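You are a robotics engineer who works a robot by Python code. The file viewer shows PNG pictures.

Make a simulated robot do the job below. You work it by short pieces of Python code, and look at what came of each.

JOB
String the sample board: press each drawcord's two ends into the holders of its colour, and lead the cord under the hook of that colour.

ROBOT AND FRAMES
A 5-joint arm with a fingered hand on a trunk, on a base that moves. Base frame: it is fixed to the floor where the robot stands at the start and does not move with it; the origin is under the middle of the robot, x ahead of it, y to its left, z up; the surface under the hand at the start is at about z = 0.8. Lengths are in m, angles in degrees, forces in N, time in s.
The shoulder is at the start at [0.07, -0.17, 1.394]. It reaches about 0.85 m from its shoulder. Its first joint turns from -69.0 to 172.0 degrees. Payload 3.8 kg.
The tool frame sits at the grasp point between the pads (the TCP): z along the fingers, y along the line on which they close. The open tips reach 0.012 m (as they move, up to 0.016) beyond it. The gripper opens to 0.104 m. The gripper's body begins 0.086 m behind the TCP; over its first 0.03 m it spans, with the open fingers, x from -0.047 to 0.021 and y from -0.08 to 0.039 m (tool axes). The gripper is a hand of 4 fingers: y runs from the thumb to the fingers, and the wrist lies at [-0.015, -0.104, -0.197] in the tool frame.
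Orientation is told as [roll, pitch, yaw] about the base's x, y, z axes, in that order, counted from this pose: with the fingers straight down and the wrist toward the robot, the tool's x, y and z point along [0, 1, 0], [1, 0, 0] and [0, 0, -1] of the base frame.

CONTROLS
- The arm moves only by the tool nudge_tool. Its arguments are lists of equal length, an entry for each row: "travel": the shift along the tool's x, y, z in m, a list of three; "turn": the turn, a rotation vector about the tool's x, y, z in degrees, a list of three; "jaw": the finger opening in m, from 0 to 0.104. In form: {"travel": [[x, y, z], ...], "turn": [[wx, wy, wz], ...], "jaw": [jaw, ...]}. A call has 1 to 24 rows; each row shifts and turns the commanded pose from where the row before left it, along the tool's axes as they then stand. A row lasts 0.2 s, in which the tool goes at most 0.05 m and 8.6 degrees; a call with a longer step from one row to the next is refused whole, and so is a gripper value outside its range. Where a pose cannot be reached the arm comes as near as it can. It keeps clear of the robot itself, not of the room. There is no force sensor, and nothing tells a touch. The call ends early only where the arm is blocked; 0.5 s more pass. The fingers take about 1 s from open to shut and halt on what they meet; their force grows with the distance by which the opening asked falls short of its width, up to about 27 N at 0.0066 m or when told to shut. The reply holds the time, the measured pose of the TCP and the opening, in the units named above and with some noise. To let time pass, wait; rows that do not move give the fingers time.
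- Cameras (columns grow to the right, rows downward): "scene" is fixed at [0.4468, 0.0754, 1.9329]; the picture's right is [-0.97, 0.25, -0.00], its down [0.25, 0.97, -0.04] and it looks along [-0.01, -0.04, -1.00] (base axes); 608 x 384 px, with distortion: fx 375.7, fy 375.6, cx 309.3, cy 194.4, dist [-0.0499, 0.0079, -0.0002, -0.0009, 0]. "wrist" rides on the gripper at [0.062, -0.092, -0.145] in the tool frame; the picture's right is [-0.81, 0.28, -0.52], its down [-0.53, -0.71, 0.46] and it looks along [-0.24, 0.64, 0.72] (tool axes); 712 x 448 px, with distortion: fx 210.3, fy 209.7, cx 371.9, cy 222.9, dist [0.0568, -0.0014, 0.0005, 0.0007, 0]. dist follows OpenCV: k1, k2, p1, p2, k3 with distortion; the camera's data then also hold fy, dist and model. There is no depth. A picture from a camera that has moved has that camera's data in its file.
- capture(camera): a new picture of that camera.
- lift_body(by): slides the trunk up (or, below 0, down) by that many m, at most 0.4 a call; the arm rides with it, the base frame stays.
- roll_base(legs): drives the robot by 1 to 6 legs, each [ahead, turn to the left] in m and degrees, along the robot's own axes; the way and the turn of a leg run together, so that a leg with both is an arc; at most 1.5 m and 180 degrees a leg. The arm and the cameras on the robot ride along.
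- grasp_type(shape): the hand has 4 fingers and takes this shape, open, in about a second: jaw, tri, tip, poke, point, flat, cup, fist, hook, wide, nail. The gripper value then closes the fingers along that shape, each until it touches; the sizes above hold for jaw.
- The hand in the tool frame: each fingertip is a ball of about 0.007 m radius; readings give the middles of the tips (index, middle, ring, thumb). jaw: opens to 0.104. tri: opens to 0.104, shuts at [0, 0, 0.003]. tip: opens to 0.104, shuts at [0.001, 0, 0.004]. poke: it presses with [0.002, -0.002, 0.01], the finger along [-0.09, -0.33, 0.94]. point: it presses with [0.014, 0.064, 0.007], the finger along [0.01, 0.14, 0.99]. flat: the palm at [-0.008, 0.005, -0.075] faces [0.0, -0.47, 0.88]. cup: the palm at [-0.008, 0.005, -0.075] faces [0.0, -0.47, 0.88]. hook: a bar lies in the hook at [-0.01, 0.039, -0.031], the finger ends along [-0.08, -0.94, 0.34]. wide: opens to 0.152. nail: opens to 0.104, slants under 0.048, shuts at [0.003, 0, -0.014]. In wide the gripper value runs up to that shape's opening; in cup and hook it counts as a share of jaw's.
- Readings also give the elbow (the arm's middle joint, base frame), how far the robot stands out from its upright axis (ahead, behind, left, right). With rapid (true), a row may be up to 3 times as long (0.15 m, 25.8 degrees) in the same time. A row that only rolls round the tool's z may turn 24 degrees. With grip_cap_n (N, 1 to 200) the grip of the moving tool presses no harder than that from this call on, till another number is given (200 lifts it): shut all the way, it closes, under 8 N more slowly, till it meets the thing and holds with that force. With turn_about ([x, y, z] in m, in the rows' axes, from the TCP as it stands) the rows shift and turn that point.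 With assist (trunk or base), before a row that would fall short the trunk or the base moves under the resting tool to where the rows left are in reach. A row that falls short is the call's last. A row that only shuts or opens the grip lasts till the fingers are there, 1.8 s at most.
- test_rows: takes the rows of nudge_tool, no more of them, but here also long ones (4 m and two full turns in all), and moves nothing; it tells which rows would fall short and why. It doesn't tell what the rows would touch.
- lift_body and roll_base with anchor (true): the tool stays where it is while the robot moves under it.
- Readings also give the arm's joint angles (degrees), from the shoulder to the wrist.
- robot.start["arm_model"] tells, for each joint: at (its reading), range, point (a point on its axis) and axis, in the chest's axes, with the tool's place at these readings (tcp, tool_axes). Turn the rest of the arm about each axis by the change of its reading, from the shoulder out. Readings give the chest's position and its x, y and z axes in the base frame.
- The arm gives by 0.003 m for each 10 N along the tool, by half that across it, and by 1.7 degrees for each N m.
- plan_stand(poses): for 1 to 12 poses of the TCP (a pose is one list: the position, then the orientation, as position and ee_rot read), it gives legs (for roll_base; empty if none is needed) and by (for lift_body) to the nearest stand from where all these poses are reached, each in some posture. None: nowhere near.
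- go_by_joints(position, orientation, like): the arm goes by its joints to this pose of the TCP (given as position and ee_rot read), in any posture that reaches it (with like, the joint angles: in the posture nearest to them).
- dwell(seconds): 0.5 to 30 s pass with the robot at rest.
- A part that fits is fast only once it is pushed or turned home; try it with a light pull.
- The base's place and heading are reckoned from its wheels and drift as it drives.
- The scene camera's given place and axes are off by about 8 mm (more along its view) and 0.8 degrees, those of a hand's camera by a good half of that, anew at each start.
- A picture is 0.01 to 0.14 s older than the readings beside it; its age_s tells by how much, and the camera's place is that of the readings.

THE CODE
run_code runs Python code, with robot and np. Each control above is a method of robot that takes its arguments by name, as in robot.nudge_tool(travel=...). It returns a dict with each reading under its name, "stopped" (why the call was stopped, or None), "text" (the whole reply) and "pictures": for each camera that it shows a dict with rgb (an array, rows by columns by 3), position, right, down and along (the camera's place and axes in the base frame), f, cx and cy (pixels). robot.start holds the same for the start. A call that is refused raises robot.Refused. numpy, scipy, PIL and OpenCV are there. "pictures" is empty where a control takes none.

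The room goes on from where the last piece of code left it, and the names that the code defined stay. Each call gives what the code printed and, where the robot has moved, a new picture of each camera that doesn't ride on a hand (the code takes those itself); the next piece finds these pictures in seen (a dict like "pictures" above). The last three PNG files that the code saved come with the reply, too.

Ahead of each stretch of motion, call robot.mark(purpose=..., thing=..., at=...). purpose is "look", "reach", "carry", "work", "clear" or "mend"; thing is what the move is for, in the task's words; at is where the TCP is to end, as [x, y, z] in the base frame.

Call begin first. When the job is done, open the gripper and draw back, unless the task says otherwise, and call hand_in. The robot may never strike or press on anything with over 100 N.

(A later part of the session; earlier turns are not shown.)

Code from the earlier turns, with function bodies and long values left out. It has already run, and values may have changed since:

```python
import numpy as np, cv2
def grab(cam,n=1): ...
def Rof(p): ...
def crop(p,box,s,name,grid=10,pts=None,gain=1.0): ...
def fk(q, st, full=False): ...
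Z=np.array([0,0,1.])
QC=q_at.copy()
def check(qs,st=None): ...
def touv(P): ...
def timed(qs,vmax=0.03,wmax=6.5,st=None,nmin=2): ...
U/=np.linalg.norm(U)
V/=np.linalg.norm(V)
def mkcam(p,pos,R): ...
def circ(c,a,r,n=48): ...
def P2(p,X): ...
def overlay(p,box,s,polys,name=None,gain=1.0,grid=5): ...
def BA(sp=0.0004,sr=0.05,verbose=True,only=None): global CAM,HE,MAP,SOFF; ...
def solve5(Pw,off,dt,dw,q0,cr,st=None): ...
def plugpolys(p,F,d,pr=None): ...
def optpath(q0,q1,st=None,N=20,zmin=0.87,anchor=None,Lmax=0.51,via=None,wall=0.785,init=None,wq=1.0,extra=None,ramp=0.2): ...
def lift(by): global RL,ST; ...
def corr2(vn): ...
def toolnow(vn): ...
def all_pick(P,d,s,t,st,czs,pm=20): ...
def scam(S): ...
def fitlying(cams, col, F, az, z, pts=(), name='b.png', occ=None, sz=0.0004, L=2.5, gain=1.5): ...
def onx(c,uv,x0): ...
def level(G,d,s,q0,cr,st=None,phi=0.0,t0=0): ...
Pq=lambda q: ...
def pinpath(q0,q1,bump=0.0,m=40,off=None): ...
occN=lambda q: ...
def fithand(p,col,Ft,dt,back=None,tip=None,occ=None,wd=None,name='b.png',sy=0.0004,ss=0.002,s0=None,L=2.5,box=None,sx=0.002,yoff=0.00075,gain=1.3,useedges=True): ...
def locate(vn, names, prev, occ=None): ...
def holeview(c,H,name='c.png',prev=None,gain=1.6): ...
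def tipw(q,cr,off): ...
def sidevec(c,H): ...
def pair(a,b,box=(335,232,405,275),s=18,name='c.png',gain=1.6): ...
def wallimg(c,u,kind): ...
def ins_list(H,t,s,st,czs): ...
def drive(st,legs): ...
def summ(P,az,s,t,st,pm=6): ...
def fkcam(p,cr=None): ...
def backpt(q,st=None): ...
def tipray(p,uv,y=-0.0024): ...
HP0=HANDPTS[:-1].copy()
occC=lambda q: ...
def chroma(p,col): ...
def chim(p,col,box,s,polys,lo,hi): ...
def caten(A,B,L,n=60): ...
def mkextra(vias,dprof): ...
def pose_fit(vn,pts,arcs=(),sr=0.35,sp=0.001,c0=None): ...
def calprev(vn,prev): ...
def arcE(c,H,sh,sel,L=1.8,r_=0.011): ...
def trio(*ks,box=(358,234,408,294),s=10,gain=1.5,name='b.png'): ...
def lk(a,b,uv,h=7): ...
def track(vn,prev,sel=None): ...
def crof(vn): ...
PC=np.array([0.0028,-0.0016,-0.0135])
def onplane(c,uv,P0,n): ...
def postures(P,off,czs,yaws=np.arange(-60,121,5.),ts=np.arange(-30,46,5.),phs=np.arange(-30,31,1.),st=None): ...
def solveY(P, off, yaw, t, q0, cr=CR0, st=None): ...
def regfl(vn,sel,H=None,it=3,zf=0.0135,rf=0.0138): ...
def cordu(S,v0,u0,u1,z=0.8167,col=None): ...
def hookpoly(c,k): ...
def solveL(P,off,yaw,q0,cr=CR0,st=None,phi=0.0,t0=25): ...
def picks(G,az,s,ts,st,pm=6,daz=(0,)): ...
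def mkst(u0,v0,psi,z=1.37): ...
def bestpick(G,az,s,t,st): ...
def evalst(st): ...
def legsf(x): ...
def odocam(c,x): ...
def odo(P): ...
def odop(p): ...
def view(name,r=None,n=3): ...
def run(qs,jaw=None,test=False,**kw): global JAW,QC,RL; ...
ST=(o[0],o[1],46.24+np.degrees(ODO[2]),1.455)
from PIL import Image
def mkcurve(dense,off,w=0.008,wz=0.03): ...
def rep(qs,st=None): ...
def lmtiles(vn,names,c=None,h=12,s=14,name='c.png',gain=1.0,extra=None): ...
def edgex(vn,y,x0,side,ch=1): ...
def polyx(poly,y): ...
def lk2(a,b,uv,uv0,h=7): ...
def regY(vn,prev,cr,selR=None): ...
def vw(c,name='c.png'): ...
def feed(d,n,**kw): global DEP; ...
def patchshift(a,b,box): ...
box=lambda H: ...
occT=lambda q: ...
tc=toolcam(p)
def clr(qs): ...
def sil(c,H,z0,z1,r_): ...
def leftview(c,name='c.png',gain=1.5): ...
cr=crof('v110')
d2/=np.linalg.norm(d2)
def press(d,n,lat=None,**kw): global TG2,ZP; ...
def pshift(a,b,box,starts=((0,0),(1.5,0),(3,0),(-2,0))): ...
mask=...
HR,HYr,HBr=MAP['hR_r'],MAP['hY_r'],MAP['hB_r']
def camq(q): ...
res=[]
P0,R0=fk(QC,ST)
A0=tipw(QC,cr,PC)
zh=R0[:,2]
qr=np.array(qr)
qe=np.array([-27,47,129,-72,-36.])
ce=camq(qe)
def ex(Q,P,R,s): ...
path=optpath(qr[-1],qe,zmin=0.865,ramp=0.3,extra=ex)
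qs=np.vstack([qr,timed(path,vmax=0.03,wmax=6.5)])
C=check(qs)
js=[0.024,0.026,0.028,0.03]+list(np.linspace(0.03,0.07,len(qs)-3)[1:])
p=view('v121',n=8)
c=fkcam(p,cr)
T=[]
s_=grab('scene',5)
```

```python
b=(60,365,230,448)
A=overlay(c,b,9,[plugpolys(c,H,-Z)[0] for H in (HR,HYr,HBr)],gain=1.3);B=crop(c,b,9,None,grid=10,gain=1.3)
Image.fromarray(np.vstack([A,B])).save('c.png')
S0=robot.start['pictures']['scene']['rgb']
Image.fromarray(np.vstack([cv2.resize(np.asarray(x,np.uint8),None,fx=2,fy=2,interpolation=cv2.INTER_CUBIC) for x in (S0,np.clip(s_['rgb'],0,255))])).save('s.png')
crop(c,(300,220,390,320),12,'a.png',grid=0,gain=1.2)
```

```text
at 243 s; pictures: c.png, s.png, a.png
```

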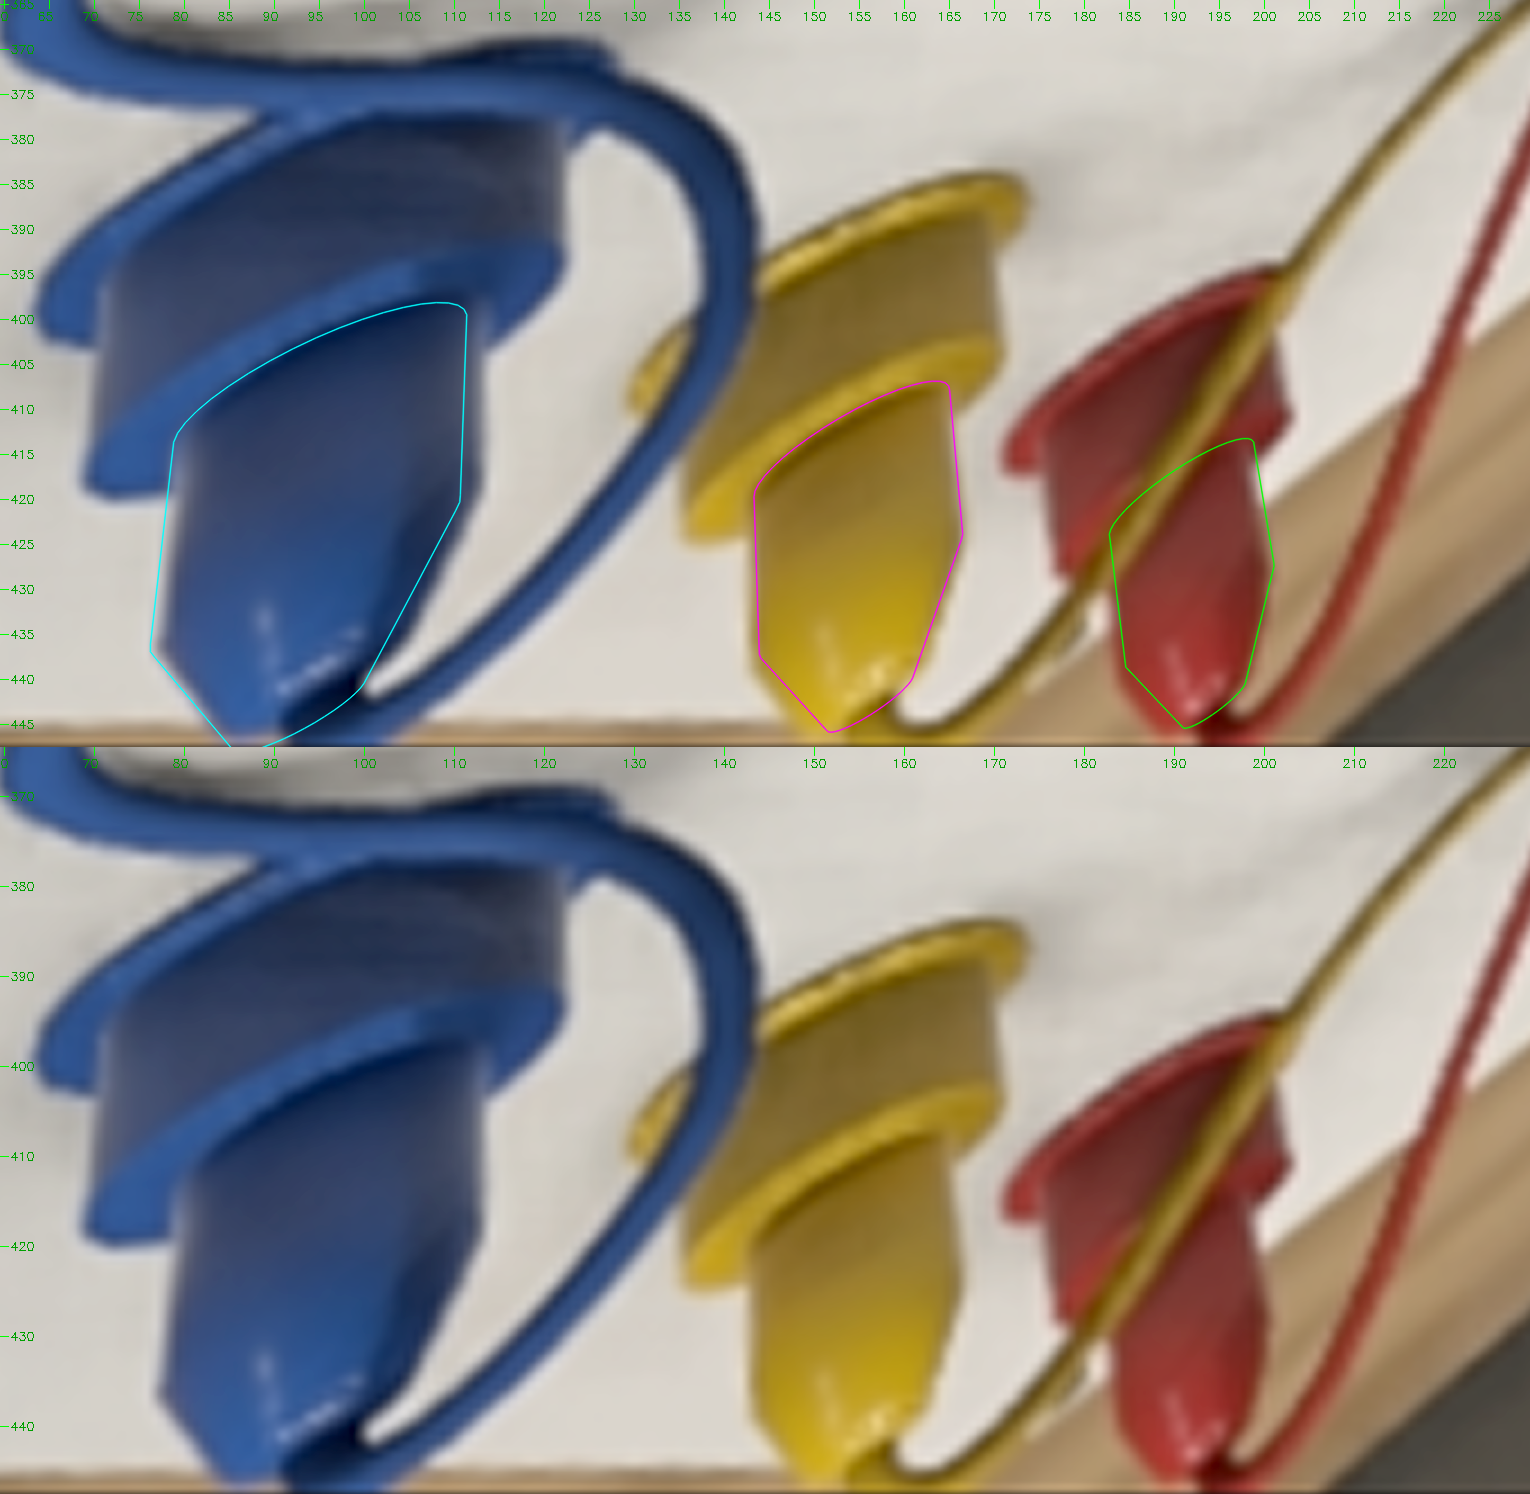

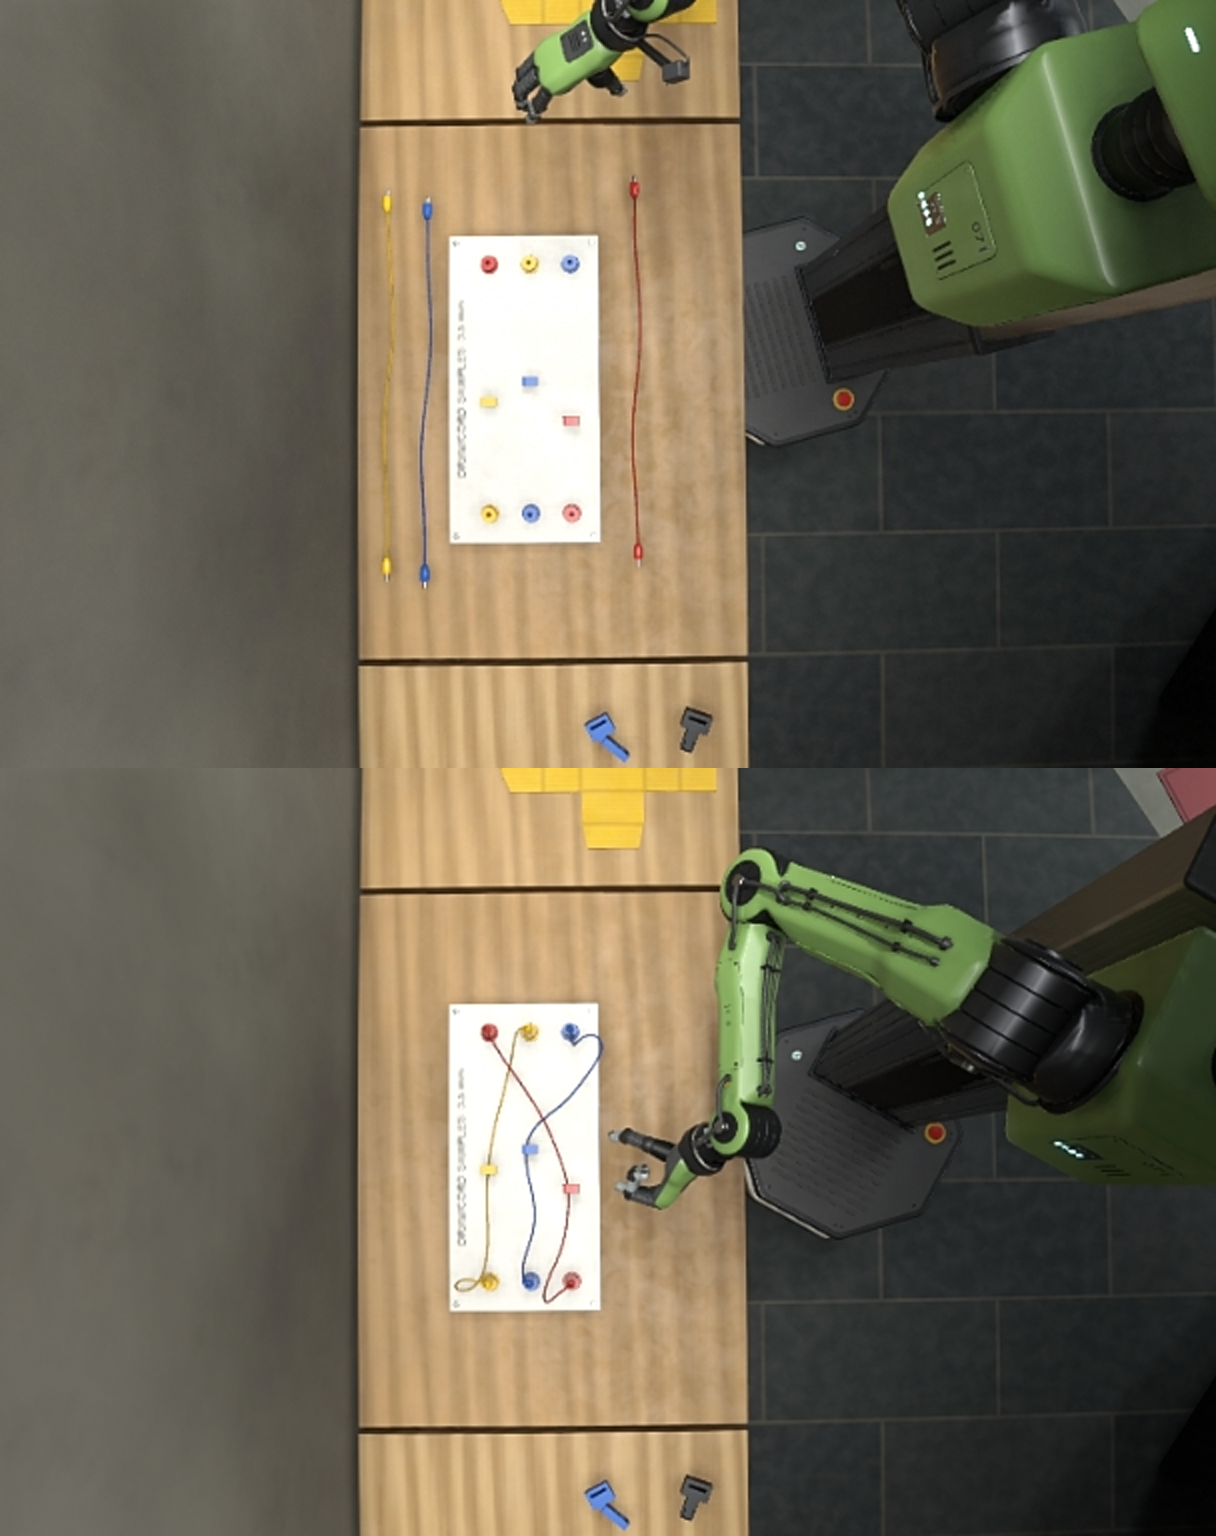

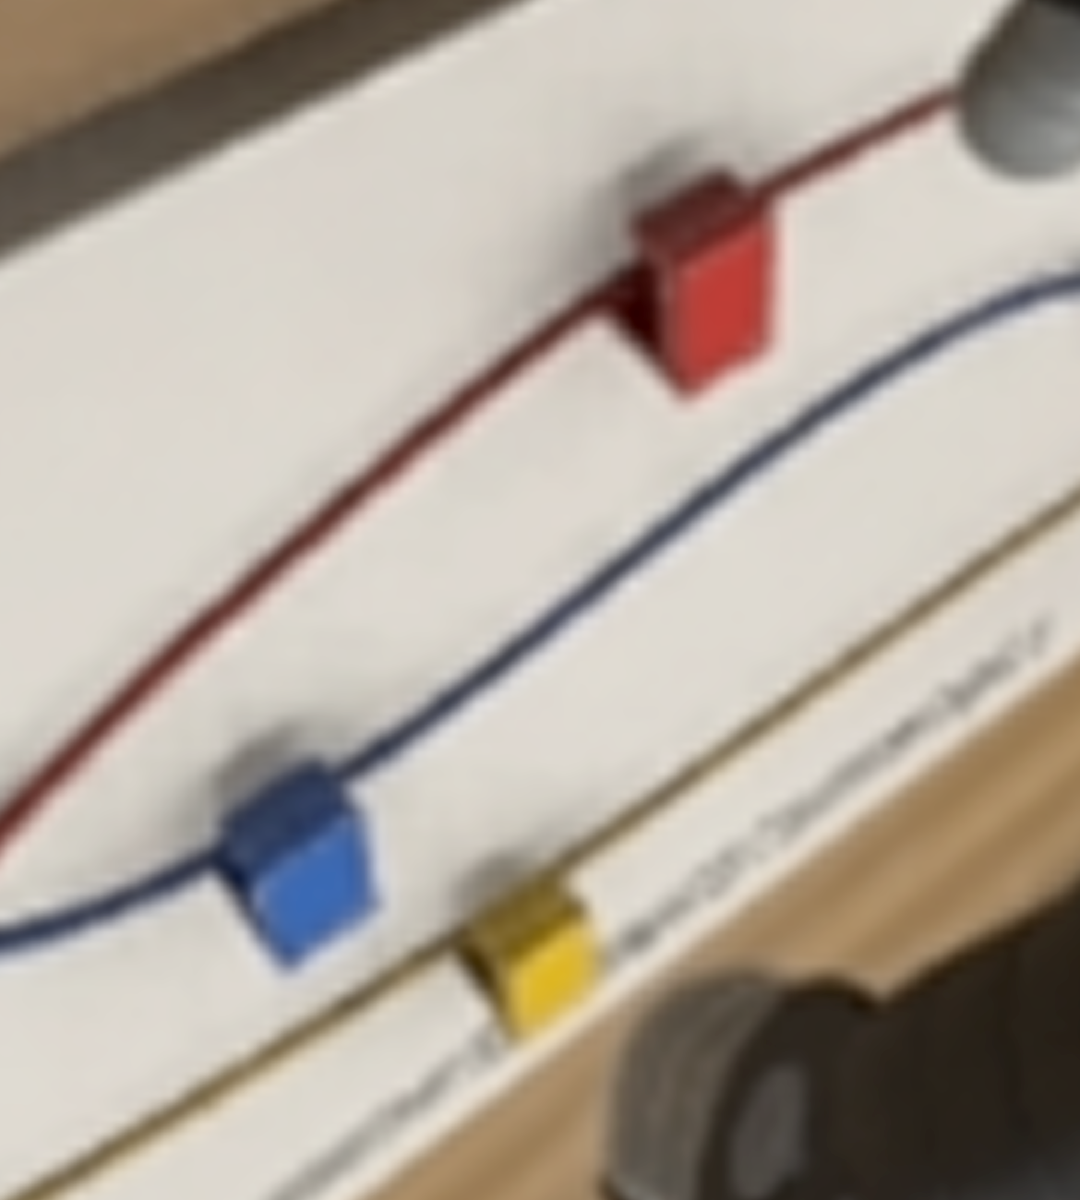

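```python
robot.mark(purpose='clear',thing="sample board",at=[float(x) for x in fk(QC,ST)[0]+0.1*Z])
lift(0.10)
s_=grab('scene',5);crop(s_,(200,100,360,310),5,'s.png',grid=0)
```

```text
t 244.3 pos [0.4288, 0.0531, 0.9996] rot [-55.5, 34.2, 81.5] w 0.0709 stopped None
  q [-27.0, 46.9, 0.0, 129.3, 0.0, -72.2, -35.9] base [-0.118, 0.0864, 46.2] chest [-0.1187, 0.0867, 1.3941] [0.6915, 0.7223, -0.0001] tips [-0.0003, 0.0412, 0.0036] [0.0006, -0.0435, 0.0024]
at 244 s; pictures: scene, s.png
```

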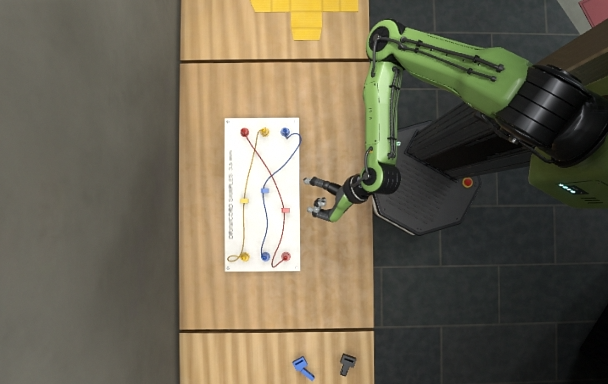

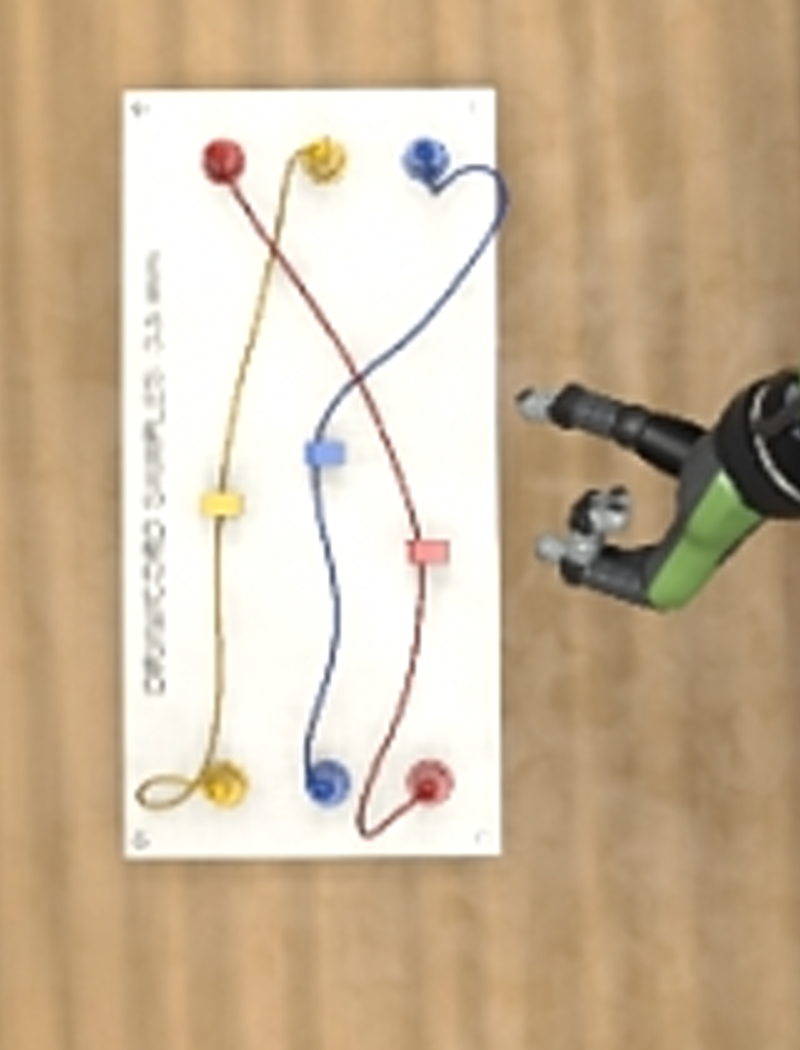

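Request:
hand_in()

```text
Handed in.
```

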